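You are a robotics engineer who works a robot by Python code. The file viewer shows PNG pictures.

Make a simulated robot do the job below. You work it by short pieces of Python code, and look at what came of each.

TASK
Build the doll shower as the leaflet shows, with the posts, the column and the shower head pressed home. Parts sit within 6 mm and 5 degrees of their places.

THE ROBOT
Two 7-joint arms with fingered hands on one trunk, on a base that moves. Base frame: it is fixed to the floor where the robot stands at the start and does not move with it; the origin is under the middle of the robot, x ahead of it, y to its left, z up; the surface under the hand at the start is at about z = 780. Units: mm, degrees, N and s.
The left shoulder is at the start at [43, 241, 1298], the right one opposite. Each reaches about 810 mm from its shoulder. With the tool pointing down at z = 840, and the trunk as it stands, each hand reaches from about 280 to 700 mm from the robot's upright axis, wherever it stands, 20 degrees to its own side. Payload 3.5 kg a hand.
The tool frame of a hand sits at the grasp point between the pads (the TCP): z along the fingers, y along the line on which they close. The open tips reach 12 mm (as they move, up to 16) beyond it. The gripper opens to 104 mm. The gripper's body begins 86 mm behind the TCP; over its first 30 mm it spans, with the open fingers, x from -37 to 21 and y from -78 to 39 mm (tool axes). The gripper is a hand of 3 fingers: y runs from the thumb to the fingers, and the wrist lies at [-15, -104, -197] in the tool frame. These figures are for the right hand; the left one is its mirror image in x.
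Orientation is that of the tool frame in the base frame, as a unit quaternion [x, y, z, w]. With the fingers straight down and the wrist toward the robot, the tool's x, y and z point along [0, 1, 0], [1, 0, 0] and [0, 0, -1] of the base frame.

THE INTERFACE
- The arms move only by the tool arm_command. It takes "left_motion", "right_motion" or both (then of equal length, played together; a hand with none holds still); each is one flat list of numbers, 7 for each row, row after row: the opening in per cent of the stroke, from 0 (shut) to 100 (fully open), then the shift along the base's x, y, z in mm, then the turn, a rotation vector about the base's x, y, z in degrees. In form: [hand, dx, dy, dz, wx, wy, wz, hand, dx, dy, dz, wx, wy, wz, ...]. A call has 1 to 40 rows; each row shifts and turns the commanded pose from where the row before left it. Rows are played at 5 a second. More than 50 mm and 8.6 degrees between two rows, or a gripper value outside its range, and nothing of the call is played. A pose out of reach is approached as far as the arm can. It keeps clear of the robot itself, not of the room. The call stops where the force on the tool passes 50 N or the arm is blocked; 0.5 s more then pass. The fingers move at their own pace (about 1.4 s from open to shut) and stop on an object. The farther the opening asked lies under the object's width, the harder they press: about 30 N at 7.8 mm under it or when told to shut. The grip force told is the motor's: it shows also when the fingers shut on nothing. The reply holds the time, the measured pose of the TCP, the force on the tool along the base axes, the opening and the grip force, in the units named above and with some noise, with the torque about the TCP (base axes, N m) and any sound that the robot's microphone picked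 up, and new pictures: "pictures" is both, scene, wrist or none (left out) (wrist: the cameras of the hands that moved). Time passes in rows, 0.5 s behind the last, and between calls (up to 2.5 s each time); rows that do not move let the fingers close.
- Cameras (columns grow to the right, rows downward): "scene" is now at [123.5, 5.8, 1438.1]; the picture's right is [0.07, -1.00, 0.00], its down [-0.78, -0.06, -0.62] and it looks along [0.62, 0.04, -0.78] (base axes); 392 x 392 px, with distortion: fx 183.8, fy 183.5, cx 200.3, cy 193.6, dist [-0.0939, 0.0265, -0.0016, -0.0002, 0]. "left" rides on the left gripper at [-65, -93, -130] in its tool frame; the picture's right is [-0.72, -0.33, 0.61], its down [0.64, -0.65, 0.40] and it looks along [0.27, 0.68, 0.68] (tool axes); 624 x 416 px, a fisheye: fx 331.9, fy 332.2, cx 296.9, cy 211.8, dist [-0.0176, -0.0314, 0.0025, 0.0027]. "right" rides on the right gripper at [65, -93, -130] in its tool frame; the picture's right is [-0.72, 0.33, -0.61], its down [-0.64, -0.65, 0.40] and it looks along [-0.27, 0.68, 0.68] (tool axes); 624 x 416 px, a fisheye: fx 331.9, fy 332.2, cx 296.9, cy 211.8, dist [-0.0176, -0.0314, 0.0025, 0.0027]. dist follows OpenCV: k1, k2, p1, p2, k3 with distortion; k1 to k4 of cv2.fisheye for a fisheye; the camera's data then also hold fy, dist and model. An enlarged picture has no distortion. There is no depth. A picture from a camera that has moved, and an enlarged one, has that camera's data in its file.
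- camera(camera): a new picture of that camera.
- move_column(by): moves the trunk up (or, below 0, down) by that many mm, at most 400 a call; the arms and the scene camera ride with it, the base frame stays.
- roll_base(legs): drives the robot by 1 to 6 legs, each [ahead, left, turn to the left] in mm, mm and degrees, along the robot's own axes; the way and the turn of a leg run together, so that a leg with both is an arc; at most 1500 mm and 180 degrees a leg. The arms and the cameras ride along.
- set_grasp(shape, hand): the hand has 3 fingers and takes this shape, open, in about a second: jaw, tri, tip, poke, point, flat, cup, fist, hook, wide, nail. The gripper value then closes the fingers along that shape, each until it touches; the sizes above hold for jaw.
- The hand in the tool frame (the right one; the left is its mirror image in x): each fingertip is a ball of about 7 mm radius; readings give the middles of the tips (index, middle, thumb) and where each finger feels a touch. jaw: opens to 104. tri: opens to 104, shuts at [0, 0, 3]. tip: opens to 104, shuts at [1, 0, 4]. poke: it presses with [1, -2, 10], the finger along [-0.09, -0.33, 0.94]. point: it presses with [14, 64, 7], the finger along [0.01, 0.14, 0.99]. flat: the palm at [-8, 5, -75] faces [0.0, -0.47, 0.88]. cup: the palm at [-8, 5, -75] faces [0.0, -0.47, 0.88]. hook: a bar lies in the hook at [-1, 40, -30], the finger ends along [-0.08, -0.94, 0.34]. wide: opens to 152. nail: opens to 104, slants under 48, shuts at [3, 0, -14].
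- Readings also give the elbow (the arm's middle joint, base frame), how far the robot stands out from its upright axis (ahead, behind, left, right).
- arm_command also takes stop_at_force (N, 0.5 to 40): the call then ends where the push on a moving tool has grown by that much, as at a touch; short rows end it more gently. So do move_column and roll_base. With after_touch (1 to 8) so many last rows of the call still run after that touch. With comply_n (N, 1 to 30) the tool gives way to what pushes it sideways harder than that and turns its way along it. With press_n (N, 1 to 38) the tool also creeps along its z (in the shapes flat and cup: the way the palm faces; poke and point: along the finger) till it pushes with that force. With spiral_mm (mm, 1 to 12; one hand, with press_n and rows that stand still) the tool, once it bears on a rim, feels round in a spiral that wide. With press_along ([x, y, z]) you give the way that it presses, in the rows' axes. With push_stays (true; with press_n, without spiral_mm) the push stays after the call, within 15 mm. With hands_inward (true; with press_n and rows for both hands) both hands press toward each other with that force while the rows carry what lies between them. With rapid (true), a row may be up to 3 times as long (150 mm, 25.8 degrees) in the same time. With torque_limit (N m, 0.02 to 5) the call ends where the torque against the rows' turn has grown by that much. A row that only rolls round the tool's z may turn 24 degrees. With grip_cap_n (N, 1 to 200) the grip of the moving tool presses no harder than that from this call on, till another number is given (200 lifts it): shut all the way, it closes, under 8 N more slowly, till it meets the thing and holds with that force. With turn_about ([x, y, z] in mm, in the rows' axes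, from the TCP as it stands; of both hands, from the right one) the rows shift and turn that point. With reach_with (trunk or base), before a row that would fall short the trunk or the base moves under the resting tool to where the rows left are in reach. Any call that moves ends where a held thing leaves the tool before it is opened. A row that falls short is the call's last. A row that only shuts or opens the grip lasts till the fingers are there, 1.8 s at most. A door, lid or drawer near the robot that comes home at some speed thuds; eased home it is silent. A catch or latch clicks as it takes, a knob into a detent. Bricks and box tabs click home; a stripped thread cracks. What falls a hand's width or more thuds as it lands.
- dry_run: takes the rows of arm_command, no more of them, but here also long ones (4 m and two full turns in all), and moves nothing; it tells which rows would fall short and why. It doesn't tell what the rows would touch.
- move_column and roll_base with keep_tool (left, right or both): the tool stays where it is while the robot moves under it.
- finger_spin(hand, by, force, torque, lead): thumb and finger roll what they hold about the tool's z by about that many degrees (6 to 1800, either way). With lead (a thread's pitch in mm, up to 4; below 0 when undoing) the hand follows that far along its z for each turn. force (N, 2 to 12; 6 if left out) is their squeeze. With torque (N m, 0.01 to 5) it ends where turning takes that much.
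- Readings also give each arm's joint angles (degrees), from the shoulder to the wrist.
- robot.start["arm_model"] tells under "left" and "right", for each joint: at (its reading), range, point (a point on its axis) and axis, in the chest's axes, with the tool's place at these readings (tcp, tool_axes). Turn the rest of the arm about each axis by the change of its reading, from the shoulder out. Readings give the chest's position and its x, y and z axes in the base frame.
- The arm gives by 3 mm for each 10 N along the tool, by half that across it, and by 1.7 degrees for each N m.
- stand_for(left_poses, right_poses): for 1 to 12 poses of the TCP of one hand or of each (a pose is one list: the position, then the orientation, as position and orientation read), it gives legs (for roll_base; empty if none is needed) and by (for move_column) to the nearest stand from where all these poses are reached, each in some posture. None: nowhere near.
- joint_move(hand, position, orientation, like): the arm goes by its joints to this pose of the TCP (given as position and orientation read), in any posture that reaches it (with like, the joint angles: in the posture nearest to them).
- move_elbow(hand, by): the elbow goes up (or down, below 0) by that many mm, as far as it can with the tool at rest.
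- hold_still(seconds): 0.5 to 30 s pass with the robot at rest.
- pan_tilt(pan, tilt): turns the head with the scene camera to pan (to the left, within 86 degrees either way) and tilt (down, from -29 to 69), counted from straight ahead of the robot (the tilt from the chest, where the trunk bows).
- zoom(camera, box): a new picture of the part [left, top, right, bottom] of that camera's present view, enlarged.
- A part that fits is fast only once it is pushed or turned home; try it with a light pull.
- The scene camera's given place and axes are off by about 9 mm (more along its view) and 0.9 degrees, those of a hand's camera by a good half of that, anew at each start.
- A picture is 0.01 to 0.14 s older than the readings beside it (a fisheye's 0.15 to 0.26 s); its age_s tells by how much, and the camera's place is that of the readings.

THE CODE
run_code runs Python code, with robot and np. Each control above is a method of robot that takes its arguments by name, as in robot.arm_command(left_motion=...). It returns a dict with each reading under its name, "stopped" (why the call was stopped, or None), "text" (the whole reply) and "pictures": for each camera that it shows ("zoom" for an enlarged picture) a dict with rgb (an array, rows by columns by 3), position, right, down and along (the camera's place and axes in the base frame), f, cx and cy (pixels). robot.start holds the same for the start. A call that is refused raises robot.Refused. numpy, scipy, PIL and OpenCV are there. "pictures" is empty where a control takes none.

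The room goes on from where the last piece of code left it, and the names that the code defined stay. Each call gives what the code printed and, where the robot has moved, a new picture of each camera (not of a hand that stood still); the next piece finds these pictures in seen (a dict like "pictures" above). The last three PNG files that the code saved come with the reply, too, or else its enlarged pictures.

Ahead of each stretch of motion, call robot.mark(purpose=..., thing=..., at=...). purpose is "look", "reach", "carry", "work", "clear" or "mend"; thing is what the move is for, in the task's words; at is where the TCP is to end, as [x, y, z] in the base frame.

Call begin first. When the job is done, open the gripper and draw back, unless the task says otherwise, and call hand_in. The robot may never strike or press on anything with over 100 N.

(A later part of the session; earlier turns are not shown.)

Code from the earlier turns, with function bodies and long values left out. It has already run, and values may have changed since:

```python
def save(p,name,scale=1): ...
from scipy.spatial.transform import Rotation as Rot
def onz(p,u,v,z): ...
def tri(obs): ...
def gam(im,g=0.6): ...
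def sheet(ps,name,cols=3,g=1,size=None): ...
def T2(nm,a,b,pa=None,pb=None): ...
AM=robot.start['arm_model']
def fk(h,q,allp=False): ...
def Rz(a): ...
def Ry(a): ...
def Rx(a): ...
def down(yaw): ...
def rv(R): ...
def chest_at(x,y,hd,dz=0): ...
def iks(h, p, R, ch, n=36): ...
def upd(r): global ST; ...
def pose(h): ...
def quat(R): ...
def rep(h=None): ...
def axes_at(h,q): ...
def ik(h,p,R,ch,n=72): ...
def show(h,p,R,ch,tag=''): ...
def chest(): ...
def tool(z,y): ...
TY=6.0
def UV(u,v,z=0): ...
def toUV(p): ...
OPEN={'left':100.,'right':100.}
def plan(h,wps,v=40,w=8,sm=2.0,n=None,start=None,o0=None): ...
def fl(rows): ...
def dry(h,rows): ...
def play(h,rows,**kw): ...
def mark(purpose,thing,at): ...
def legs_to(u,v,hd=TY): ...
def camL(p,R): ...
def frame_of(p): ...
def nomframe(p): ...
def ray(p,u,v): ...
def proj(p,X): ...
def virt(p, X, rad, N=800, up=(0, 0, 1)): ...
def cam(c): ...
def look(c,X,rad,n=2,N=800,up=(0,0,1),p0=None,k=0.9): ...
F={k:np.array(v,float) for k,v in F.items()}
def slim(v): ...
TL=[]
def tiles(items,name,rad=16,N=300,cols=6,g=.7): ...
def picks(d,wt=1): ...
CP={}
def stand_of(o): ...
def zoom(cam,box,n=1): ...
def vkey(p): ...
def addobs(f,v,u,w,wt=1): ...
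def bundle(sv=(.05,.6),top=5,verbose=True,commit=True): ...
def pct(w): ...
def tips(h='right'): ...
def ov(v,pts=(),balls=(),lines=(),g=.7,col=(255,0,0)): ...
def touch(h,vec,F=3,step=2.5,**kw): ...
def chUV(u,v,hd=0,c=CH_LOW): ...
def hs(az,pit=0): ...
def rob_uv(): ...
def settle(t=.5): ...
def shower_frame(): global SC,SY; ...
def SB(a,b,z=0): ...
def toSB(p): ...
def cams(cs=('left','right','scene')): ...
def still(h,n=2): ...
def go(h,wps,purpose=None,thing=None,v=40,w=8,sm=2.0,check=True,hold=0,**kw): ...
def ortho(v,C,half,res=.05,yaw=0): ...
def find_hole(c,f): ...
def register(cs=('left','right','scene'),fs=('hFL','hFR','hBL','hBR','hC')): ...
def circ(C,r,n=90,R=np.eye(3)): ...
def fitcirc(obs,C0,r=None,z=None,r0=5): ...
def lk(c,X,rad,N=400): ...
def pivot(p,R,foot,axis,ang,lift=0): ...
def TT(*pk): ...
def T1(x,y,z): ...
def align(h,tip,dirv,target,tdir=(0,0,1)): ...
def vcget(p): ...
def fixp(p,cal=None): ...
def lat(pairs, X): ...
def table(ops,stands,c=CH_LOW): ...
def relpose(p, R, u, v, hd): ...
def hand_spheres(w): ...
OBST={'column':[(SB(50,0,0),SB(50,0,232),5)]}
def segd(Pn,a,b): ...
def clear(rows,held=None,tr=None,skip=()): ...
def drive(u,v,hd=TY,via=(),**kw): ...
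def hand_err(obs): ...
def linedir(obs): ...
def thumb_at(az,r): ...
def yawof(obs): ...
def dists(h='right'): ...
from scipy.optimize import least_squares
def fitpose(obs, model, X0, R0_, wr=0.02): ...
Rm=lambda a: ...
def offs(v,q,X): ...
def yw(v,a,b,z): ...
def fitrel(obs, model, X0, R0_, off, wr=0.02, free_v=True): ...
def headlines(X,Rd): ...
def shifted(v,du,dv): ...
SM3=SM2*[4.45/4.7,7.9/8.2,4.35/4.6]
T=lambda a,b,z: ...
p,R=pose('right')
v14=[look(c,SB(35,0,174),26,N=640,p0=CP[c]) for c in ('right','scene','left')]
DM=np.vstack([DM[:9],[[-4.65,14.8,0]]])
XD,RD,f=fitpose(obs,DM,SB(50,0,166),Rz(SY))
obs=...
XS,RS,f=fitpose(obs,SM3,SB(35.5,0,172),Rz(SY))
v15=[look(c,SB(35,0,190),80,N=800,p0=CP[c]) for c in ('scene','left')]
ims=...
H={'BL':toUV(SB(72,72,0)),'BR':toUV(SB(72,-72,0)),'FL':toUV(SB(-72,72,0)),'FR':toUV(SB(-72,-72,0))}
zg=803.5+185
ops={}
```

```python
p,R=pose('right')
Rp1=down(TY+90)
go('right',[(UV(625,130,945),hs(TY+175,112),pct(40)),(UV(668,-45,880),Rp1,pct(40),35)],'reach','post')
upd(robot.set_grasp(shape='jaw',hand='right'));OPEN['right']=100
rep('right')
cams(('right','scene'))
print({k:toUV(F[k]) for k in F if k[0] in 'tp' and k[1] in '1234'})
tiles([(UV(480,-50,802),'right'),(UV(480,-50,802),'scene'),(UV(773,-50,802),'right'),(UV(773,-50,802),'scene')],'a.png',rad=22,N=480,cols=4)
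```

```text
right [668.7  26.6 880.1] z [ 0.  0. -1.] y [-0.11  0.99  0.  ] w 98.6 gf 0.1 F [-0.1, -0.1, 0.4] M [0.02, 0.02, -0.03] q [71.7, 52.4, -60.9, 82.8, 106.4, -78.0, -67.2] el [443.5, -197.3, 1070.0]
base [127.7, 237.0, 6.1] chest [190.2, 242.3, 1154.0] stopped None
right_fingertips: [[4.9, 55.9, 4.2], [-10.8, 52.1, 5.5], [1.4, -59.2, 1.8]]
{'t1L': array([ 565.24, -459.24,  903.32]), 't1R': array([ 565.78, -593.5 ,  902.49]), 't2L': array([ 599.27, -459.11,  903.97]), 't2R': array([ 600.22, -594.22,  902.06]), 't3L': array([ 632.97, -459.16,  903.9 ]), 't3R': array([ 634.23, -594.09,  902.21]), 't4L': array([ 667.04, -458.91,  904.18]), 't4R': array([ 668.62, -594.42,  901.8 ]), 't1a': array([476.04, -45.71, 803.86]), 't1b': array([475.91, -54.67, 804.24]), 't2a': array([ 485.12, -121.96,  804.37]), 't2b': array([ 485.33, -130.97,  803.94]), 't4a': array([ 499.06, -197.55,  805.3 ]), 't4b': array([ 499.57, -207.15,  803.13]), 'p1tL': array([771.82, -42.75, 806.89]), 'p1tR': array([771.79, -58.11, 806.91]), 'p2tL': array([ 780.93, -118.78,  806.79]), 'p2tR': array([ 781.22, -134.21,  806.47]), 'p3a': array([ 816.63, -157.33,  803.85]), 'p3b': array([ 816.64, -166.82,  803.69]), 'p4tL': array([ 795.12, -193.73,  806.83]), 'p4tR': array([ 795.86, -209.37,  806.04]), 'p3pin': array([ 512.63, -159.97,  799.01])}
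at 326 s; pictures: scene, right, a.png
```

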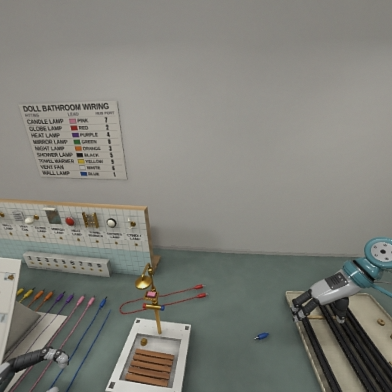

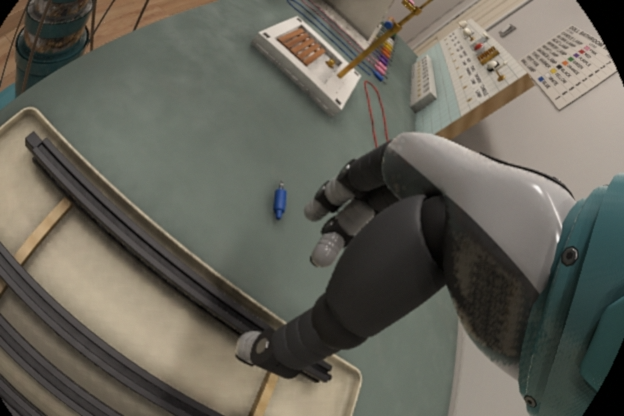

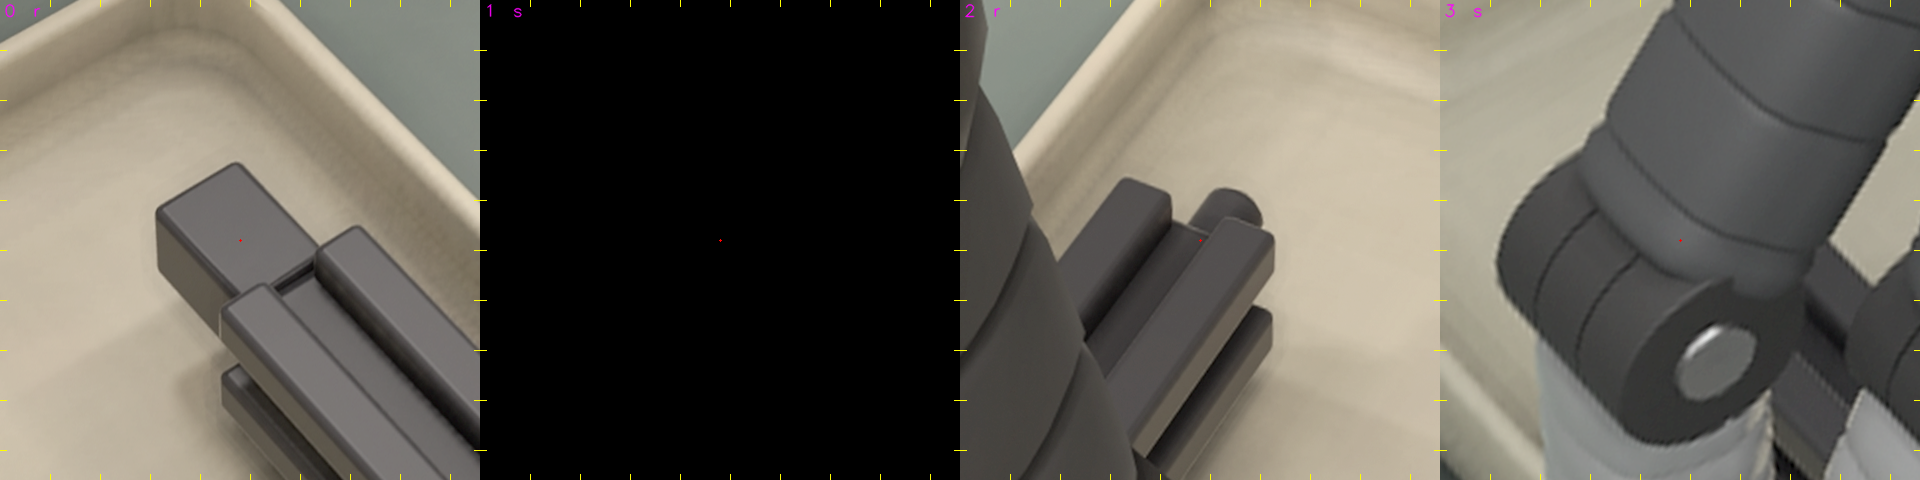

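```python
A=np.array([onz(TL[0][1],*q,806.8) for q in [(358,225),(220,306)]]);B=np.array([onz(TL[2][1],*q,806.8) for q in [(166,177),(315,235)]]);Tn=np.array([onz(TL[0][1],*q,804.1) for q in [(237,162),(156,208)]])
print([toUV(x) for x in [*A,*B,*Tn]])
def postgrasp(A,B,s=185,sign=1):
    # A: middle of the top face at the tenon shoulder, B: at the pin shoulder
    d=(B-A)/np.linalg.norm(B-A);az=np.degrees(np.arctan2(d[1],d[0]));C=A+d*s-[0,0,7.7]
    R=down(az+90*sign);return C-R@[-2.5,0,3.5],R,d,np.linalg.norm(B-A)
G,Rg,dpost,Lp=postgrasp(A.mean(0),B.mean(0));print(toUV(G),Lp)
go('right',[(G+[0,0,36],Rg,pct(30),12),(G+[0,0,14],Rg,pct(27),12)],'reach','post',hold=2,sm=1)
cams(('right','scene'))
vv=[look(c,G+[0,0,0],40,N=700,p0=CP[c]) for c in ('right','scene')]
ln=[np.array([A[i],B[i]]) for i in (0,1)]
sheet([ov(v,lines=[np.linspace(l[0],l[1],30) for l in ln],balls=[(t,7) for t in tips()]) for v in vv],'a.png',2)
rep('right')
```

```text
[array([487.87, -42.58, 806.8 ]), array([487.59, -57.79, 806.8 ]), array([772.75, -42.51, 806.8 ]), array([772.84, -57.79, 806.8 ]), array([473.97, -45.8 , 804.1 ]), array([473.81, -54.91, 804.1 ])]
[670.23 -50.16 802.6 ] 285.0636264285849
right [673.2  19.3 816.7] z [ 0.  0. -1.] y [-0.1   0.99  0.  ] w 25.2 gf 0.2 F [-0.2, 0.6, -0.4] M [0.02, -0.02, -0.04] q [65.5, 49.8, -61.2, 76.4, 104.6, -73.6, -74.4] el [439.7, -189.9, 1039.7]
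base [127.7, 237.0, 6.1] chest [190.2, 242.3, 1154.0] stopped None
left_mean force: [-0.34, 0.19, 0.05]
right_mean force: [0.29, 0.16, -0.33]
right_fingertips: [[6.3, 20.5, 4.0], [-10.6, 20.2, 3.1], [-0.1, -20.5, 2.8]]
right joints allow a turn about the tool's z of: [220.0, -110.0]
at 328 s; pictures: scene, right, a.png
```

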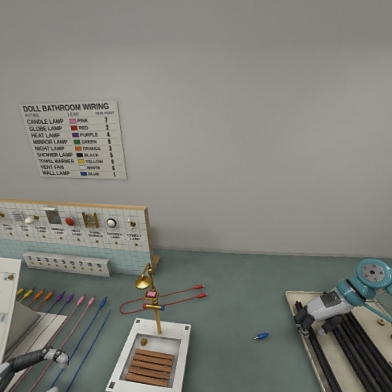

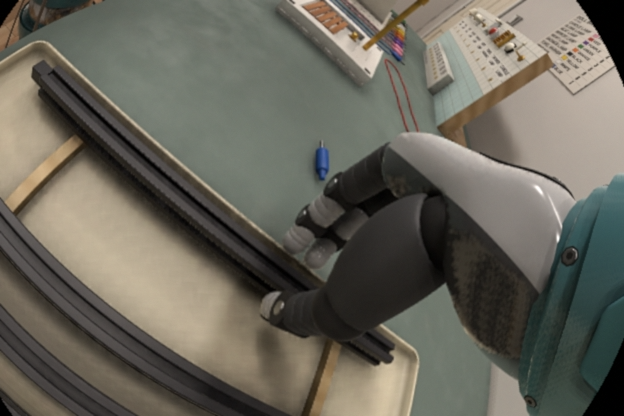

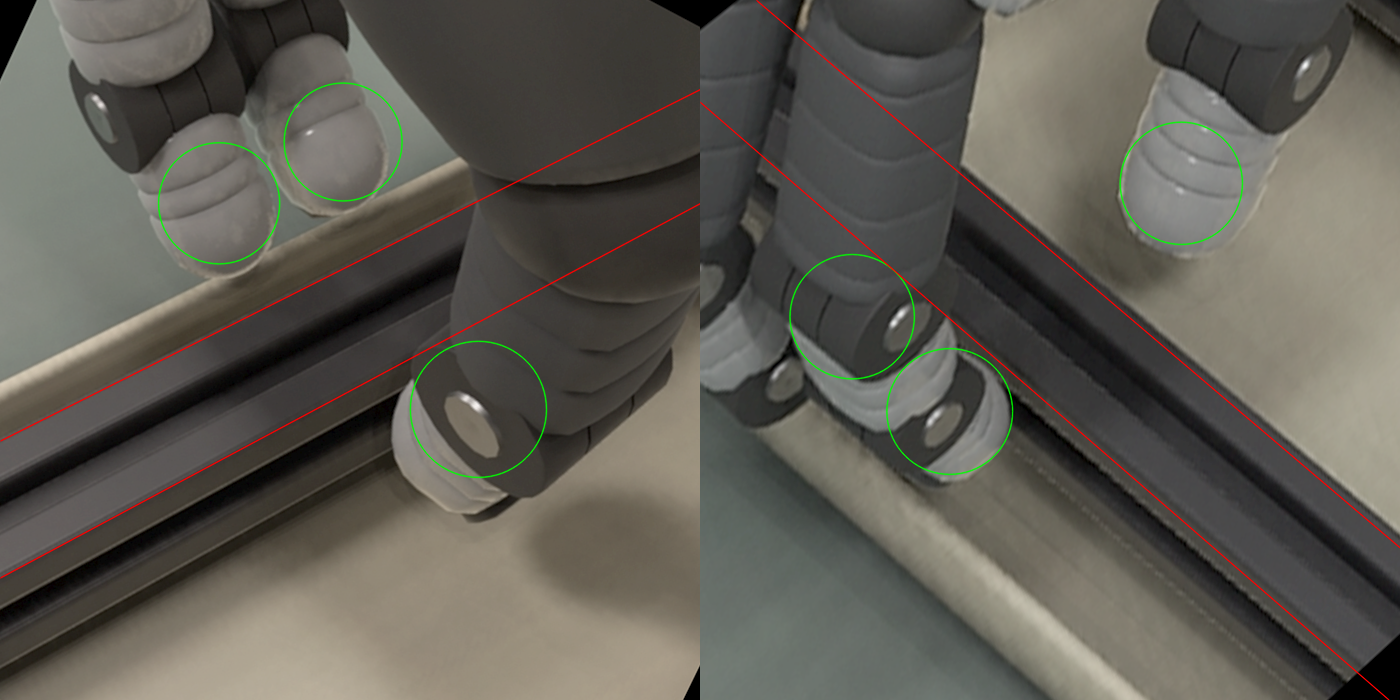

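```python
def line3(obs,X0):
    Ns=[];b=[]
    for v,a,c in obs:
        o,d1=ray(v,*a);n=np.cross(d1,ray(v,*c)[1]);n/=np.linalg.norm(n);Ns.append(n);b.append(n@o)
    d=np.linalg.svd(np.array(Ns))[2][-1]
    X=np.linalg.lstsq(np.vstack(Ns+[d]),np.r_[b,d@X0],rcond=None)[0];return X,d
X,d=line3([(vv[0],(0,390),(465,165)),(vv[1],(90,432),(415,700))],G);print('rim',toUV(X),d@Rz(TY))
X,d=line3([(vv[0],(0,577),(430,352)),(vv[1],(265,165),(700,520))],G);print('post right top edge',toUV(X),d@Rz(TY))
p,R=pose('right');print([toUV(t) for t in tips()])
G1=G+Rz(TY)@[0,-1.8,0];d=G1-p
mark('reach','post',G1)
r=play('right',[[pct(21),d[0],d[1],-1.5,0,0,0]]+[[pct(21),0,0,(d[2]+1.5)/5,0,0,0]]*5,stop_at_force=2.5)
rep('right')
cams(('right','scene'))
vv=[look(c,G+[0,0,0],40,N=700,p0=CP[c]) for c in ('right','scene')]
sheet([ov(v,lines=[np.linspace(l[0],l[1],30) for l in ln]) for v in vv],'a.png',2)
```

```text
rim [669.32 -25.7  793.13] [ 1.    0.02 -0.04]
post right top edge [670.41 -58.94 807.85] [ 1.    0.01 -0.03]
[array([665.33, -30.63, 812.77]), array([682.23, -31.01, 813.7 ]), array([671.54, -71.66, 813.82])]
STOPPED: stopped in row 6 (right hand): the force on the tool changed by as much as was asked; the commanded pose now lies on the row's line, as far along as the tool got
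right [672.1  19.2 803.9] z [ 0.  0. -1.] y [-0.1   0.99  0.  ] w 22.2 gf 0.0 F [-0.1, -1.4, 0.2] M [0.02, 0.02, -0.01] q [64.3, 49.4, -61.2, 75.4, 104.3, -72.8, -75.7] el [439.9, -188.0, 1038.6]
base [127.7, 237.0, 6.1] chest [190.2, 242.3, 1154.0] stopped stopped in row 6 (right hand): the force on the tool changed by as much as was asked; the commanded pose now lies on the row's line, as far along as the tool got
right_fingertips: [[5.5, 17.1, 3.9], [-10.8, 16.9, 3.5], [0.3, -17.8, 3.0]]
right_touch: [-, [-10.8, 23.2, 8.2], -]
right joints allow a turn about the tool's z of: [220.0, -110.0]
stopped in row 6 (right hand): the force on the tool changed by as much as was asked; the commanded pose now lies on the row's line, as far along as the tool got
at 330 s; pictures: scene, right, a.png
```

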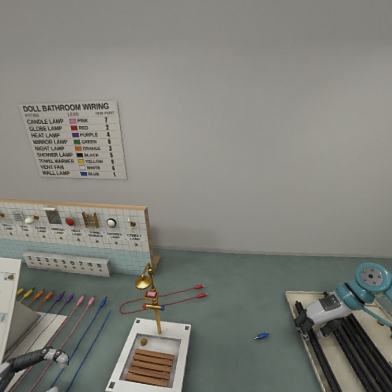

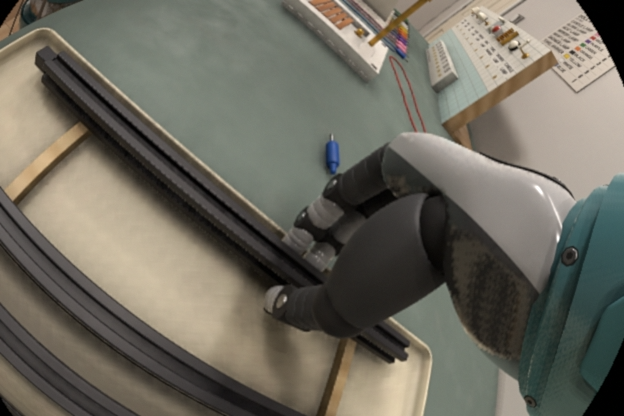

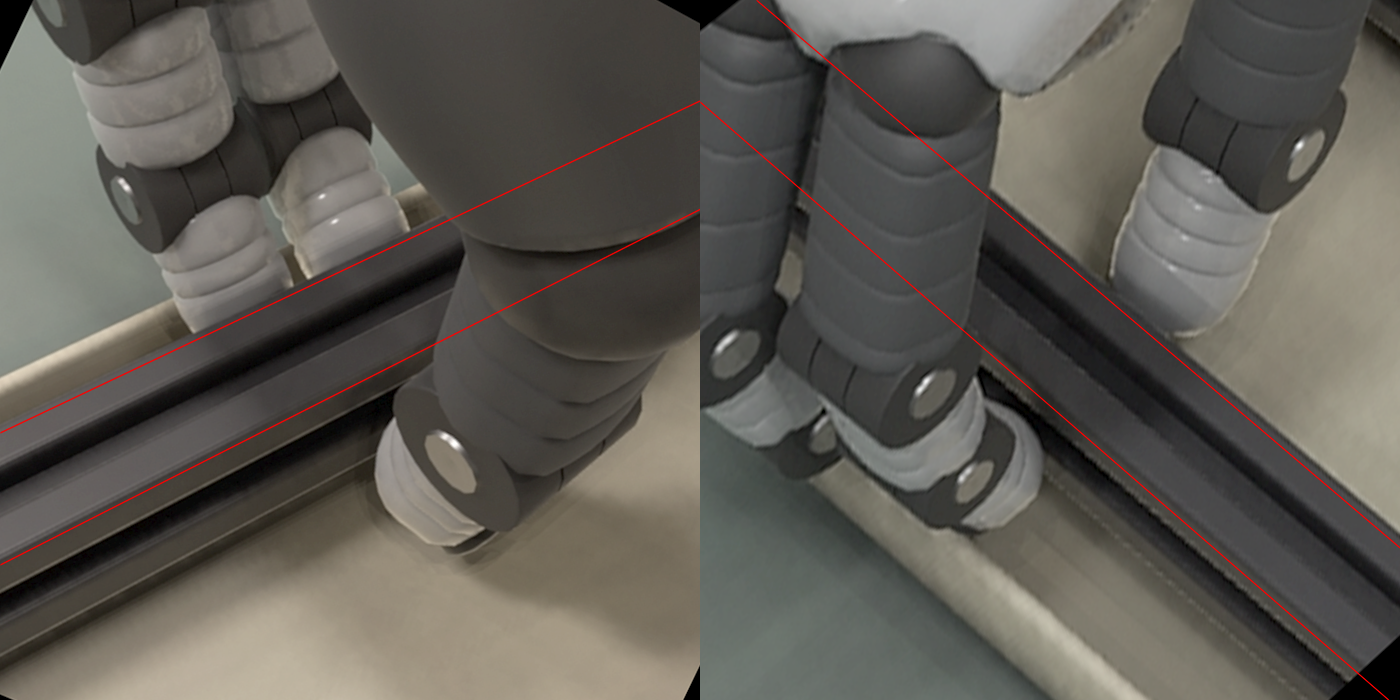

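```python
play('right',[[0,0,-0.5,-0.5,0,0,0],[0]*7,[0]*7],grip_cap_n=12)
rep('right')
p,R=pose('right');mark('carry','post',p+[0,0,40])
PT0=R.T@(A.mean(0)-[0,0,7.7]-p);PD0=R.T@dpost;print(PT0,PD0)
play('right',[[0,0,0,5,0,0,0],[0,0,0,10,0,0,0],[0,0,0,13,0,0,0],[0,0,0,12,0,0,0]]+[[0]*7]*2)
rep('right')
cams(('right','scene'))
p,R=pose('right')
tiles([(p+R@PT0,'right'),(p+R@(PT0+285*PD0),'right'),(p+R@[-2.5,0,3.5],'right'),(p+R@[-2.5,0,3.5],'scene')],'a.png',rad=24,N=480,cols=4)
```

```text
right [672.1  17.5 804.5] z [ 0.  0. -1.] y [-0.1   0.99  0.  ] w 11.1 gf 11.5 F [-0.8, -0.5, 0.6] M [0.02, 0.02, 0.04] q [64.3, 49.4, -61.2, 75.3, 104.4, -72.9, -75.9] el [439.9, -188.0, 1038.6]
base [127.7, 237.0, 6.1] chest [190.2, 242.3, 1154.0] stopped None
left_mean force: [0.16, -0.15, -0.1]
right_mean force: [-0.06, 0.06, 0.05]
right_fingertips: [[6.3, 11.8, 4.5], [-10.4, 12.3, 3.8], [0.4, -13.9, 2.5]]
right_touch: [[5.7, 7.2, 2.9], [-10.8, 7.4, 4.0], [0.2, -9.0, 1.7]]
right joints allow a turn about the tool's z of: [220.0, -110.0]
[182.54   1.79   5.01] [-1.  0.  0.]
right [671.7  18.6 843.4] z [ 0.  0. -1.] y [-0.1   0.99  0.  ] w 11.1 gf 12.3 F [0.4, -0.7, -0.3] M [0.03, -0.06, -0.02] q [67.1, 51.4, -59.6, 79.4, 104.8, -76.1, -71.4] el [440.9, -192.5, 1049.5]
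base [127.7, 237.0, 6.1] chest [190.3, 242.3, 1154.0] stopped None
left_mean force: [-0.04, -0.63, 0.05]
right_mean force: [0.46, 0.12, -0.14]
right_fingertips: [[6.3, 11.8, 4.5], [-10.0, 11.2, 4.5], [0.4, -13.9, 2.5]]
right_touch: [[5.3, 7.3, 2.2], [-9.5, 6.7, 3.7], [-0.2, -9.5, 2.1]]
right joints allow a turn about the tool's z of: [210.0, -110.0]
at 333 s; pictures: scene, right, a.png
```

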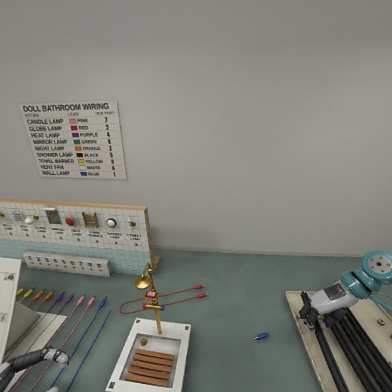

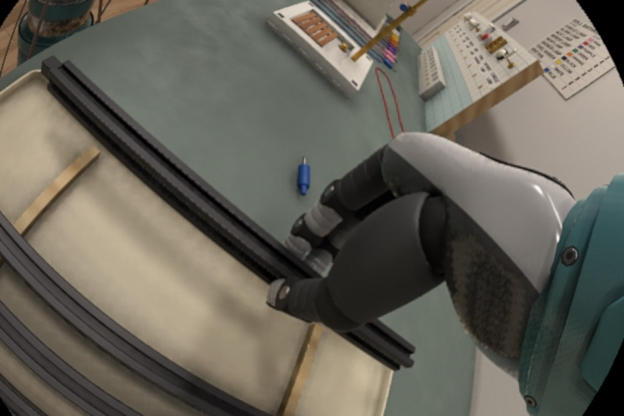

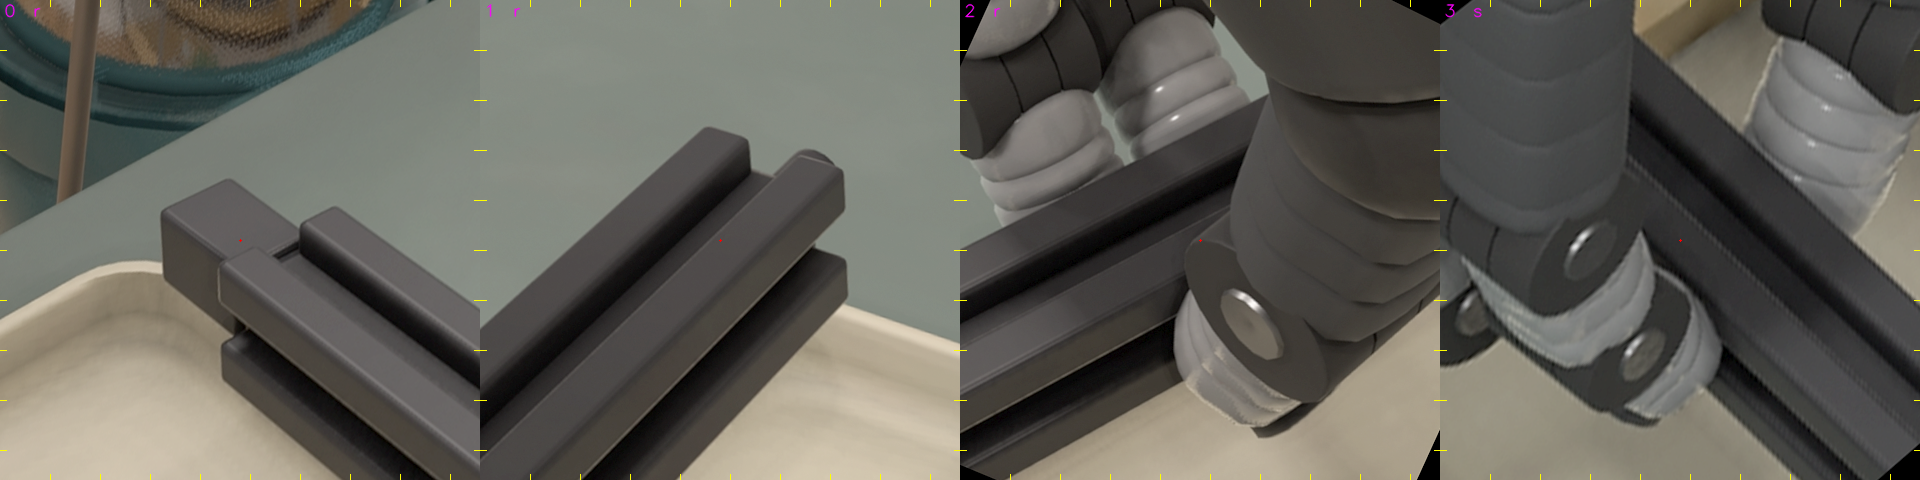

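```python
w=7.7;t=4.8
# post frame: z to the pin, x = up when it lay, y = z cross x
def PMp(x,y,z): return np.array([x,y,z],float)
p,R=pose('right')
Rpost0=np.c_[[0,0,1],np.cross(dpost,[0,0,1]),dpost]   # y points right
mod=np.array([[w,-w,0],[w,w,0],[-w,w,0],[t,-t,-14],[t,t,-14],[-t,t,-14],[w,-w,285],[w,w,285],[-w,w,285]])
obs=[(TL[0][1],*q,i) for i,q in enumerate([(336,206),(218,268),(222,378),(229,178),(161,211),(165,278)])]+[(TL[1][1],*q,i+6) for i,q in enumerate([(227,126),(364,170),(368,296)])]
X,Rd,f=fitpose(obs,mod,p+R@PT0,Rpost0);print(R.T@(X-p),R.T@Rd,np.round(f))
PT,RPT=R.T@(X-p),R.T@Rd
def postpose(k,z,Rhand):
    # hand pose that stands the held post over hole k with its shoulder z above the rim
    M=Rhand@RPT;Mi=Rz(SY)@np.round(Rz(-SY)@M)
    Rn=Mi@RPT.T;return SB(*HOLE[k],z)-Rn@PT,Rn
HOLE={'BL':(72,72),'BR':(72,-72),'FL':(-72,72),'FR':(-72,-72)}
def postsph(): return np.array([[*(PT+RPT@[0,0,z]),10.9] for z in np.arange(-10,292,10)])
OBST['column']=[(SB(50,0,0),SB(50,0,250),6),(SB(39,-26,127),SB(39,26,127),6),(SB(30,-12,171),SB(30,12,171),8),(SB(42,-12,171),SB(42,12,171),8),(SB(50,0,256),SB(10,0,256),4),(SB(10,0,245),SB(10,0,245.1),17)]
Pf,Rf=postpose('BL',24,hs(SY+180,180));print(toUV(Pf))
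wps=[(UV(672,-30,900),hs(TY+180,103),0,25),(UV(665,110,1020),hs(TY+180,125)),(UV(625,300,1125),hs(TY+180,138)),(UV(615,430,1125),hs(TY+180,145)),(UV(650,462,1075),hs(TY+180,168)),(Pf+Rz(SY)@[0,12,22],Rf,0,20),(Pf,Rf,0,12)]
rows=plan('right',wps,v=42,w=7);print(len(rows),dists(),clear(rows,held=postsph()))
print(robot.dry_run(right_motion=fl(rows))['text'])
ops={'BL B0':(toUV(Pf),hs(180,180)),'FL A90':(np.r_[H['FL'][:2],1000],hs(90,0)),'BR B0':(np.r_[H['BR'][:2],1000],hs(180,180)),'FR A90':(np.r_[H['FR'][:2],1000],hs(90,0)),'p2 L':ops['p2 L'],'p3 L':ops['p3 L'],'p3 R':ops['p3 R'],'p4 L':ops['p4 L']}
table(ops,[(152,222,0),(120,260,0),(100,280,0),(80,280,0),(100,240,10),(100,250,20)])
```

```text
[182.35   6.95  15.37] [[ 0.05  0.04 -1.  ]
 [ 0.03 -1.   -0.04]
 [-1.   -0.03 -0.06]] [-0. -0.  1. -3.  0.  1.  2. -1. -1.  0. -1.  3.  0. -1.  0. -1. -1.  2. -0. -0. -0.]
[ 664.18  439.76 1010.5 ]
25 [476. 459. 436. 411. 385. 363. 345. 332. 325. 324. 328. 337. 351. 369. 392. 413. 424. 427. 433. 439. 441. 442. 441. 440. 439.] {'column': (1.9, 14), 'rack': (264.3, 0), 'z>810': (-3.4, 24)}
every row is in reach
right fingertips at the last pose, as now bent (base frame): [[617.0, 518.0, 1005.0], [618.0, 518.0, 1021.0], [619.0, 493.0, 1012.0]]
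             (152, 222, 0)   (120, 260, 0)   (100, 280, 0)   (80, 280, 0)    (100, 240, 10)  (100, 250, 20) 
BL B0        440/14/ -64/  -6 429/22/ -61/  -2 428/25/ -58/  -0 441/25/ -54/   1 418/30/ -65/  -2 371/32/ -81/  23 
FL A90       361/28/ -42/ 142 353/27/ -38/ 143 354/27/ -35/ 144 368/31/ -31/ 136 342/24/ -41/ 145 299/14/ -81/-150 
BR B0        341/24/ -77/  29 344/25/ -69/  30 350/26/ -63/  30 367/31/ -58/  27 329/21/ -74/  29 284/11/ -44/-104 
FR A90       273/ 8/ -52/  43 282/10/ -56/  44 293/13/ -57/  43 309/17/ -57/  43 267/ 7/ -51/  48       none      
p2 L         455/24/ -89/ 146 488/28/ -87/ 136 509/29/ -86/ 129 528/30/ -85/ 125 468/25/ -90/ 139 438/25/ -90/ 140 
p3 L         400/21/ -91/ 151 435/27/ -88/ 141 457/27/ -88/ 134 476/28/ -87/ 131 416/23/ -92/ 142 391/25/ -80/ 147 
p3 R         493/43/ -72/ -92 539/37/ -78/-103 566/32/ -83/-111 582/17/ -98/-135 521/38/ -77/-100 514/37/ -78/-103 
p4 L         474/28/ -87/ 135 511/31/ -84/ 124 534/35/ -80/ 118 553/35/ -78/ 113 492/31/ -84/ 128 467/32/ -83/ 129
at 333 s; pictures: scene
```

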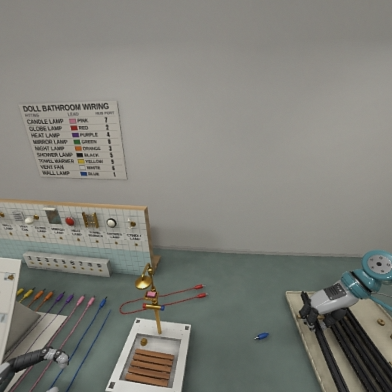

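```python
mark('carry','post',UV(598,8,843))
drive(80,280)
p,R=pose('right')
Pf,Rf=postpose('BL',26,hs(SY+180,180))
wps=[(UV(605,25,900),hs(TY+180,103),0,25),(UV(620,140,1025),hs(TY+180,125)),(UV(615,300,1135),hs(TY+180,138)),(UV(610,455,1135),hs(TY+180,145)),(UV(648,470,1080),hs(TY+180,168)),(Pf+Rz(SY)@[0,14,22],Rf,0,20),(Pf,Rf,0,12)]
rows=plan('right',wps,v=42,w=7);print(len(rows),dists(),clear(rows,held=postsph()))
print(robot.dry_run(right_motion=fl(rows))['text'])
cams(('right',))
tiles([(p+R@PT,'right'),(p+R@(PT+RPT@[0,0,285]),'right')],'a.png',rad=24,N=480,cols=2)
sheet([ov(v,pts=[p+R@(PT+RPT@m) for m in mod]) for f,v in TL],'a.png',2)
```

```text
drive -> [ 79.61 275.29] 5.8 None
25 [477. 461. 440. 418. 397. 379. 365. 357. 354. 356. 363. 373. 386. 403. 423. 436. 438. 437. 440. 442. 444. 445. 443. 442. 441.] {'column': (12.9, 13), 'rack': (326.9, 0), 'z>810': (-1.4, 24)}
every row is in reach
right fingertips at the last pose, as now bent (base frame): [[618.0, 519.0, 1005.0], [619.0, 519.0, 1021.0], [620.0, 493.0, 1012.0]]
at 334 s; pictures: scene, right, left, a.png
```

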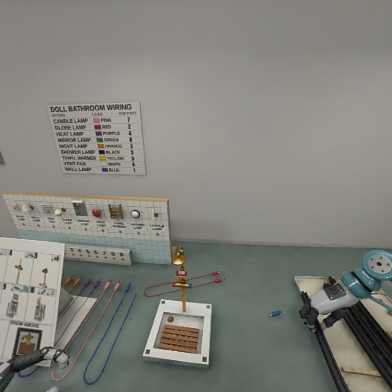

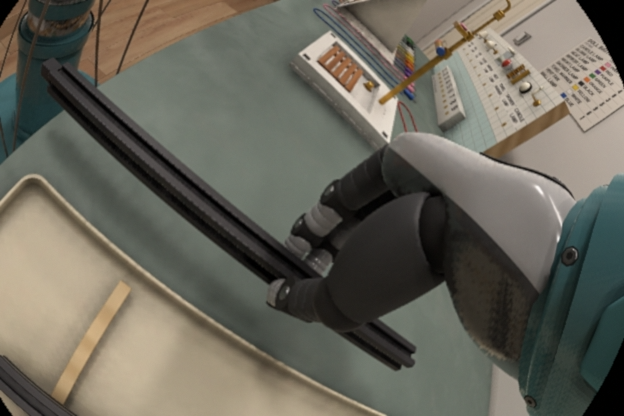

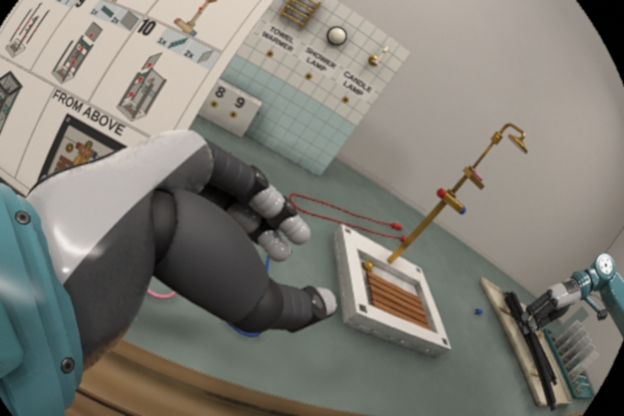

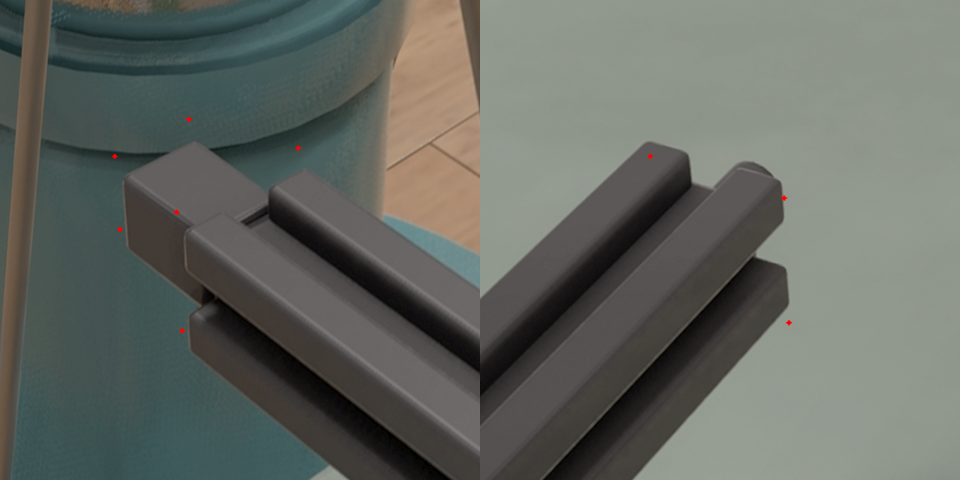

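```python
Pf,Rf=postpose('BL',27,hs(SY+180,180))
wps=[(UV(605,25,905),hs(TY+180,103),0,25),(UV(620,140,1030),hs(TY+180,125)),(UV(610,300,1142),hs(TY+180,138)),(UV(606,458,1140),hs(TY+180,145)),(UV(648,472,1082),hs(TY+180,168)),(Pf+Rz(SY)@[0,14,22],Rf,0,20),(Pf,Rf,0,12)]
go('right',wps,'carry','post',v=42,w=7,hold=2)
rep('right')
cams()
def postviews(k,z=8,rad=26,N=600,cs=('right','scene','left'),name='a.png',top=True):
    global PV,PW
    p,R=pose('right');hole=SB(*HOLE[k],0)
    sq=lambda c,M,h:np.array([c+M@[x*h,y*h,0] for x,y in ((1,1),(1,-1),(-1,-1),(-1,1),(1,1))])
    X=p+R@PT;M=R@RPT
    PV=[look(c,hole+[0,0,z],rad,N=N,p0=CP[c]) for c in cs]
    sheet([ov(v,pts=list(sq(hole,Rz(SY),5.3)[:4])+list(sq(X-14*M[:,2],M,4.8)[:4])) for v in PV],name,len(cs))
    if top:
        PW=[look(c,X+285*M[:,2],rad,N=N,p0=CP[c]) for c in cs]
        sheet([ov(v,pts=list(sq(X+285*M[:,2],M,7.7)[:4])) for v in PW],'b.png',len(cs))
postviews('BL',z=12)
```

```text
right [ 615.5  506.1 1014.2] z [ 0.99  0.11 -0.05] y [-0.11  0.99 -0.04] w 10.8 gf 11.7 F [-0.4, -0.2, -0.4] M [0.03, -0.02, -0.03] q [87.0, 1.5, -97.0, 93.2, -13.2, -55.6, 5.2] el [447.6, 104.3, 1078.8]
base [50.0, 282.4, 5.8] chest [113.4, 290.5, 1154.8] stopped None
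left_mean force: [0.16, 0.08, 0.1]
right_mean force: [0.05, -0.09, -0.9]
right_fingertips: [[6.3, 11.8, 4.5], [-11.1, 12.6, 4.5], [0.4, -13.3, 3.0]]
right_touch: [[5.8, 7.5, 3.5], [-11.5, 6.4, 3.8], [0.1, -8.9, 1.7]]
right joints allow a turn about the tool's z of: [90.0, -90.0]
at 340 s; pictures: scene, right, a.png, b.png
```

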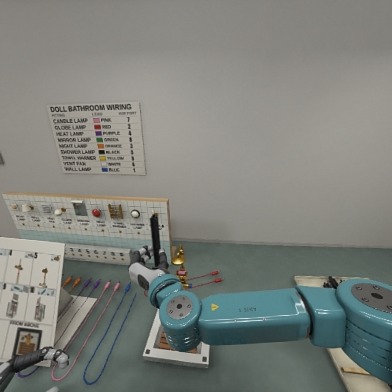

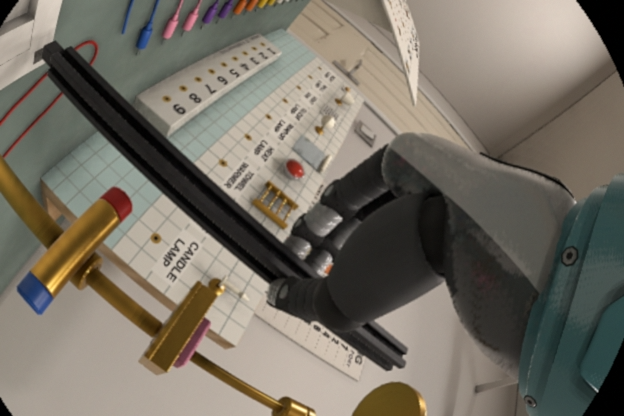

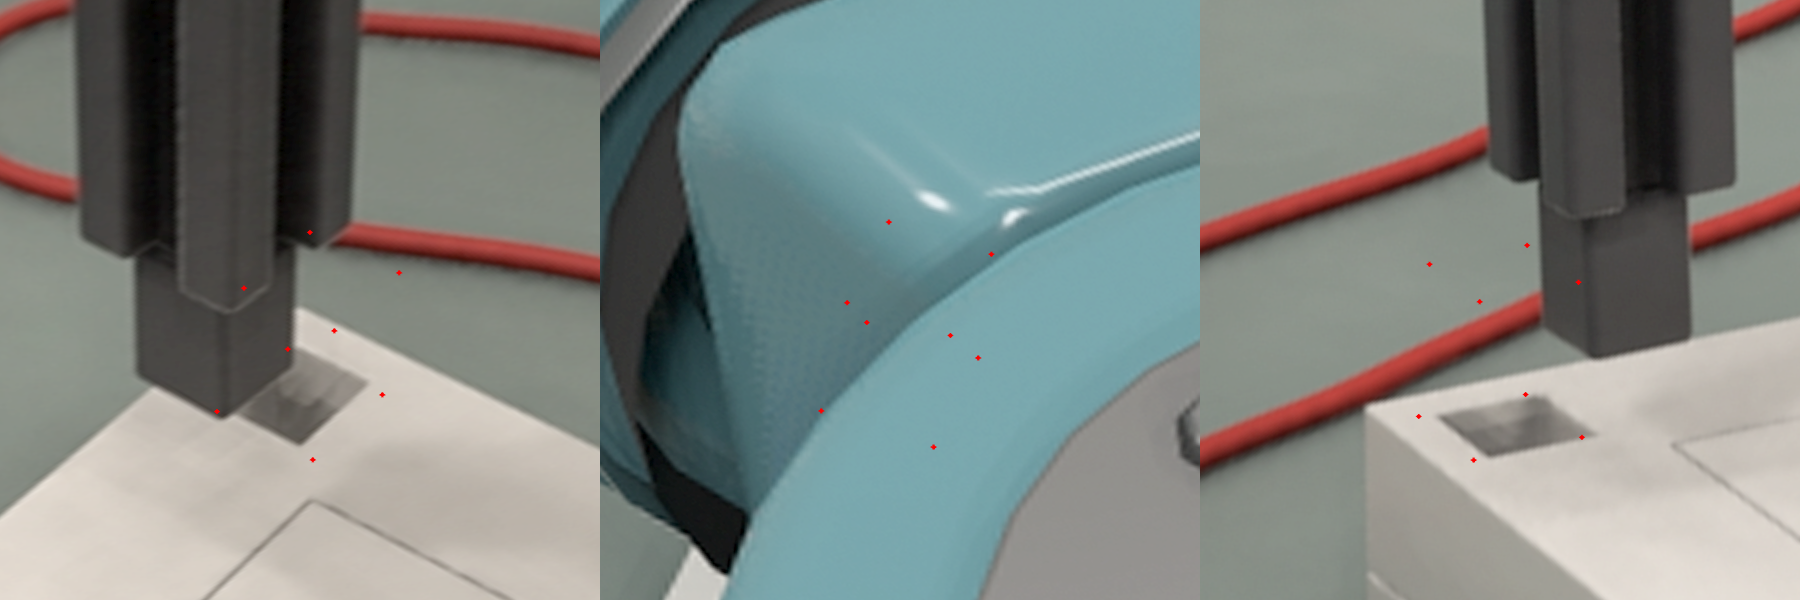

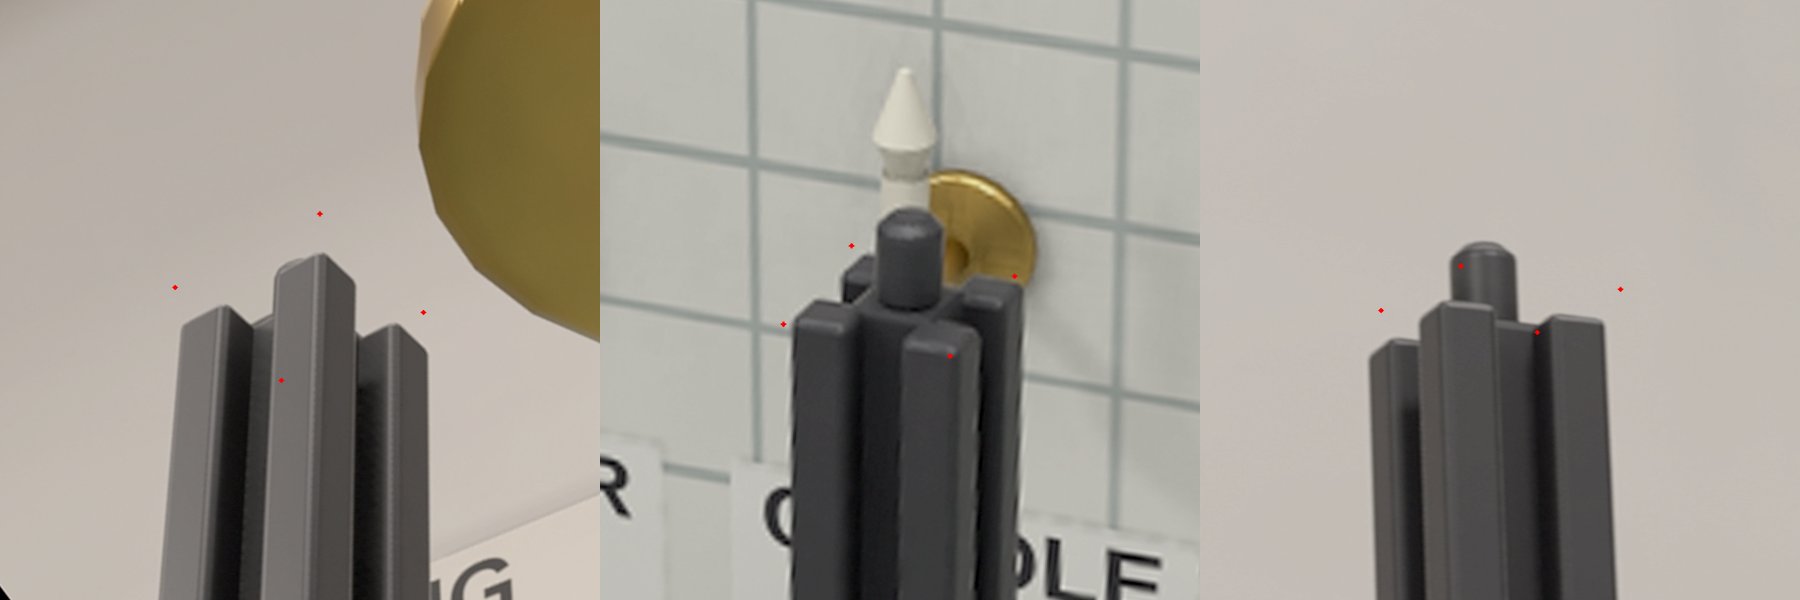

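```python
def camdelta(c,fs=('hFL','hFR','hBL','hBR')):
    o=[]
    for f in fs:
        try: r=find_hole(c,f)
        except Exception as ex: r=None
        if r and 80<r[2]<135 and np.linalg.norm(r[1]-F[f])<5: o.append((r[0],*proj(r[0],r[1])[0],F[f]))
    d=hand_err(o) if o else np.zeros(3);print(c,len(o),'delta',d);return d
def PMOD(k):
    s={'FL':(-1,1),'FR':(-1,-1),'BR':(1,-1),'BL':(1,1),'C':(0,0)}[k[1:]]
    h,z={'t':(4.8,-14),'s':(7.7,0),'T':(7.7,285),'p':(0,293),'h':(5.3,0)}[k[0]]
    return np.array([s[0]*h,s[1]*h,z],float)
def fitpost(obs,X0,DL,wr=0.05):
    def res(x):
        M=Rz(SY)@Rot.from_rotvec(np.radians(x[3:])).as_matrix();o=[]
        for v,u,w,k in obs: o+=list((proj(v,X0+x[:3]+M@PMOD(k)-DL[v['cam']])[0]-[u,w])*np.linalg.norm(X0+M@PMOD(k)-v['position'])/v['f'])
        return np.r_[o,wr*x[3:]*[.1,.1,1]]
    s=least_squares(res,np.zeros(6));X=X0+s.x[:3];M=Rz(SY)@Rot.from_rotvec(np.radians(s.x[3:])).as_matrix()
    print('tenon tip',toSB(X-14*M[:,2]),'top',toSB(X+285*M[:,2]),'rot',s.x[3:],'res',np.round(s.fun[:-3],1));return X,M
hole=SB(72,72,0);hc=lambda k:hole+Rz(SY)@PMOD('h'+k)
DL={'scene':camdelta('scene',('hFL','hFR')),'left':camdelta('left')}
DL['right']=hand_err([(PV[0],367,383,hc('BR')),(PV[0],302,445,hc('FR'))]);print(DL['right'],hand_err([(PV[2],237,413,hc('BL')),(PV[2],346,396,hc('BR')),(PV[2],398,435,hc('FR')),(PV[2],292,458,hc('FL'))]))
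obs=[(PV[0],136,373,'tFL'),(PV[0],222,419,'tFR'),(PV[0],296,365,'tBR'),(PV[0],80,236,'sFL'),(PV[0],229,313,'sFR'),(PV[0],354,224,'sBR'),(PV[2],343,323,'tBL'),(PV[2],394,360,'tFL'),(PV[2],491,338,'tFR'),(PV[2],288,172,'sBL'),(PV[2],369,219,'sFL'),(PV[2],536,187,'sFR'),
(PW[0],182,325,'TFL'),(PW[0],322,252,'TFR'),(PW[0],428,353,'TBR'),(PW[1],193,320,'TFL'),(PW[1],358,352,'TFR'),(PW[1],422,283,'TBR'),(PW[1],310,225,'pC'),(PW[2],170,355,'TBL'),(PW[2],243,301,'TFL'),(PW[2],403,320,'TFR')]
X,M=fitpost(obs,hole+[0,0,27],DL)
```

```text
scene 2 delta [-0.13  0.03 -0.33]
left 4 delta [ 1.02  1.03 -0.41]
[-0.04 -1.51 -0.58] [ 0.47  1.57 -0.03]
tenon tip [59.19 69.42 12.31] top [ 76.05  72.02 310.83] rot [-0.55  3.22 -1.99] res [ 0.2  0.5  0.4  0.6  0.4  0.4  0.4  0.6  0.4  0.5  0.2  0.6 -0.6  0.9 -0.7  0.6 -0.3  0.7 -0.2  0.1 -0.3  0.4 -0.4  0.5 -0.   0.5 -0.1  0.2  0.1  0.2 -0.
 -0.6 -0.2 -0.5  0.3 -0.5  0.1 -1.2  0.3 -1.3  0.4 -1.3  0.5 -1.2]
at 340 s; pictures: 1654_zoom.png, 1655_zoom.png, 1656_zoom.png
```

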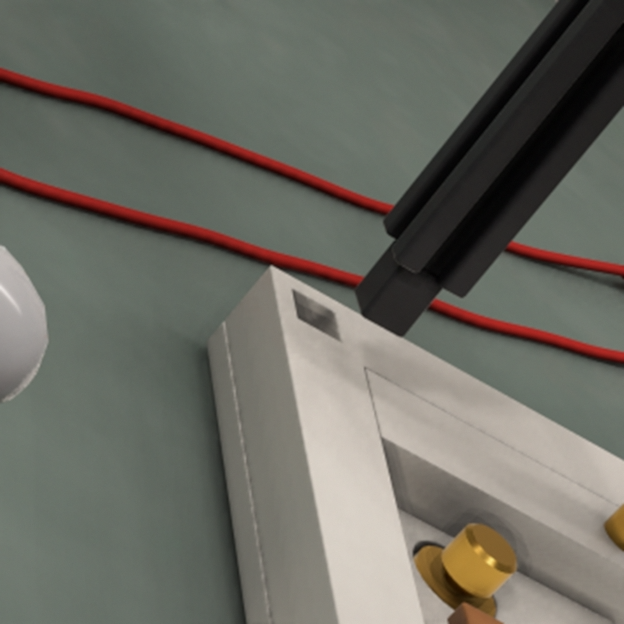

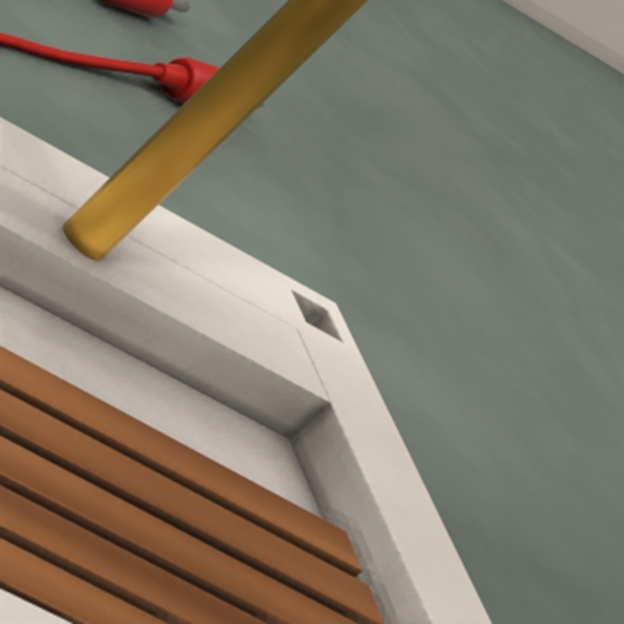

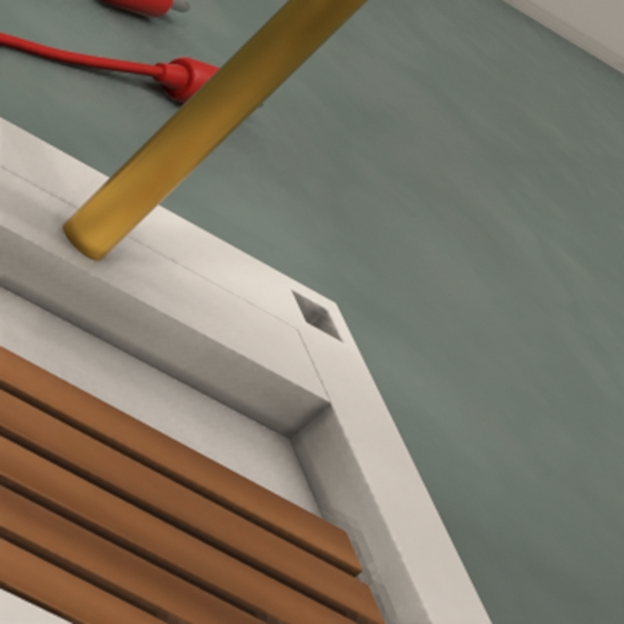

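```python
def PMOD(k):
    s={'FL':(-1,1),'FR':(-1,-1),'BR':(1,-1),'BL':(1,1),'C':(0,0)}[k[1:]]
    h,z={'t':(4.85,-13.7),'s':(7.6,0),'T':(7.6,284),'p':(0,292.5),'h':(5.3,0)}[k[0]]
    return np.array([s[0]*h,s[1]*h,z],float)
X,M=fitpost(obs,hole+[0,0,27],DL)
def setpost(X,M):
    global PT,RPT
    p,R=pose('right');PT,RPT=R.T@(X-p),R.T@M
def postto(k,z,d=(0,0)):
    Rn=Rz(SY)@RPT.T;return SB(HOLE[k][0]+d[0],HOLE[k][1]+d[1],z)-Rn@PT,Rn
setpost(X,M)
Pf,Rf=postto('BL',17)
go('right',[(Pf+[0,0,5],Rf,0,6),(Pf,Rf,0,4)],'carry','post',w=2,hold=2,sm=1)
rep('right');cams()
postviews('BL',z=7,rad=20,cs=('right','left'),N=800,top=False)
PW=[look(c,SB(72,72,301),22,N=600,p0=CP[c]) for c in ('right','scene','left')]
sheet([ov(v,pts=[SB(72,72,17)+Rz(SY)@PMOD(k)-DL[v['cam']] for k in ('TFL','TFR','TBR','TBL','pC')]) for v in PW],'b.png',3)
```

```text
tenon tip [58.76 69.39 12.79] top [ 75.95  72.01 311.29] rot [-0.56  3.29 -1.86] res [-0.2  0.1  0.2  0.3  0.3  0.1  0.3  0.4  0.2  0.2 -0.2  0.4 -0.4  0.3 -0.5  0.   0.1  0.2  0.1 -0.2 -0.   0.1 -0.3  0.2  0.   0.8 -0.1  0.6 -0.1  0.6  0.1
 -0.  -0.3  0.   0.1  0.1  0.1 -1.1  0.5 -0.8  0.5 -0.8  0.5 -0.7]
right [ 617.1  507.2 1003.7] z [0.99 0.15 0.  ] y [-0.15  0.99 -0.04] w 10.8 gf 12.8 F [0.6, 0.6, -0.9] M [0.04, 0.02, 0.01] q [84.7, 2.4, -98.2, 91.8, -20.5, -52.5, 7.5] el [445.4, 100.3, 1065.6]
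base [50.0, 282.4, 5.8] chest [113.5, 290.5, 1154.8] stopped None
left_mean force: [-0.75, 0.05, -0.32]
right_mean force: [-0.11, 0.31, -0.75]
right_fingertips: [[6.3, 11.8, 4.5], [-11.1, 12.6, 4.5], [0.4, -13.3, 3.0]]
right_touch: [[6.2, 8.7, 2.8], [-11.0, 7.0, 4.0], [-0.2, -9.0, 2.5]]
right joints allow a turn about the tool's z of: [90.0, -90.0]
at 341 s; pictures: scene, right, a.png, b.png
```

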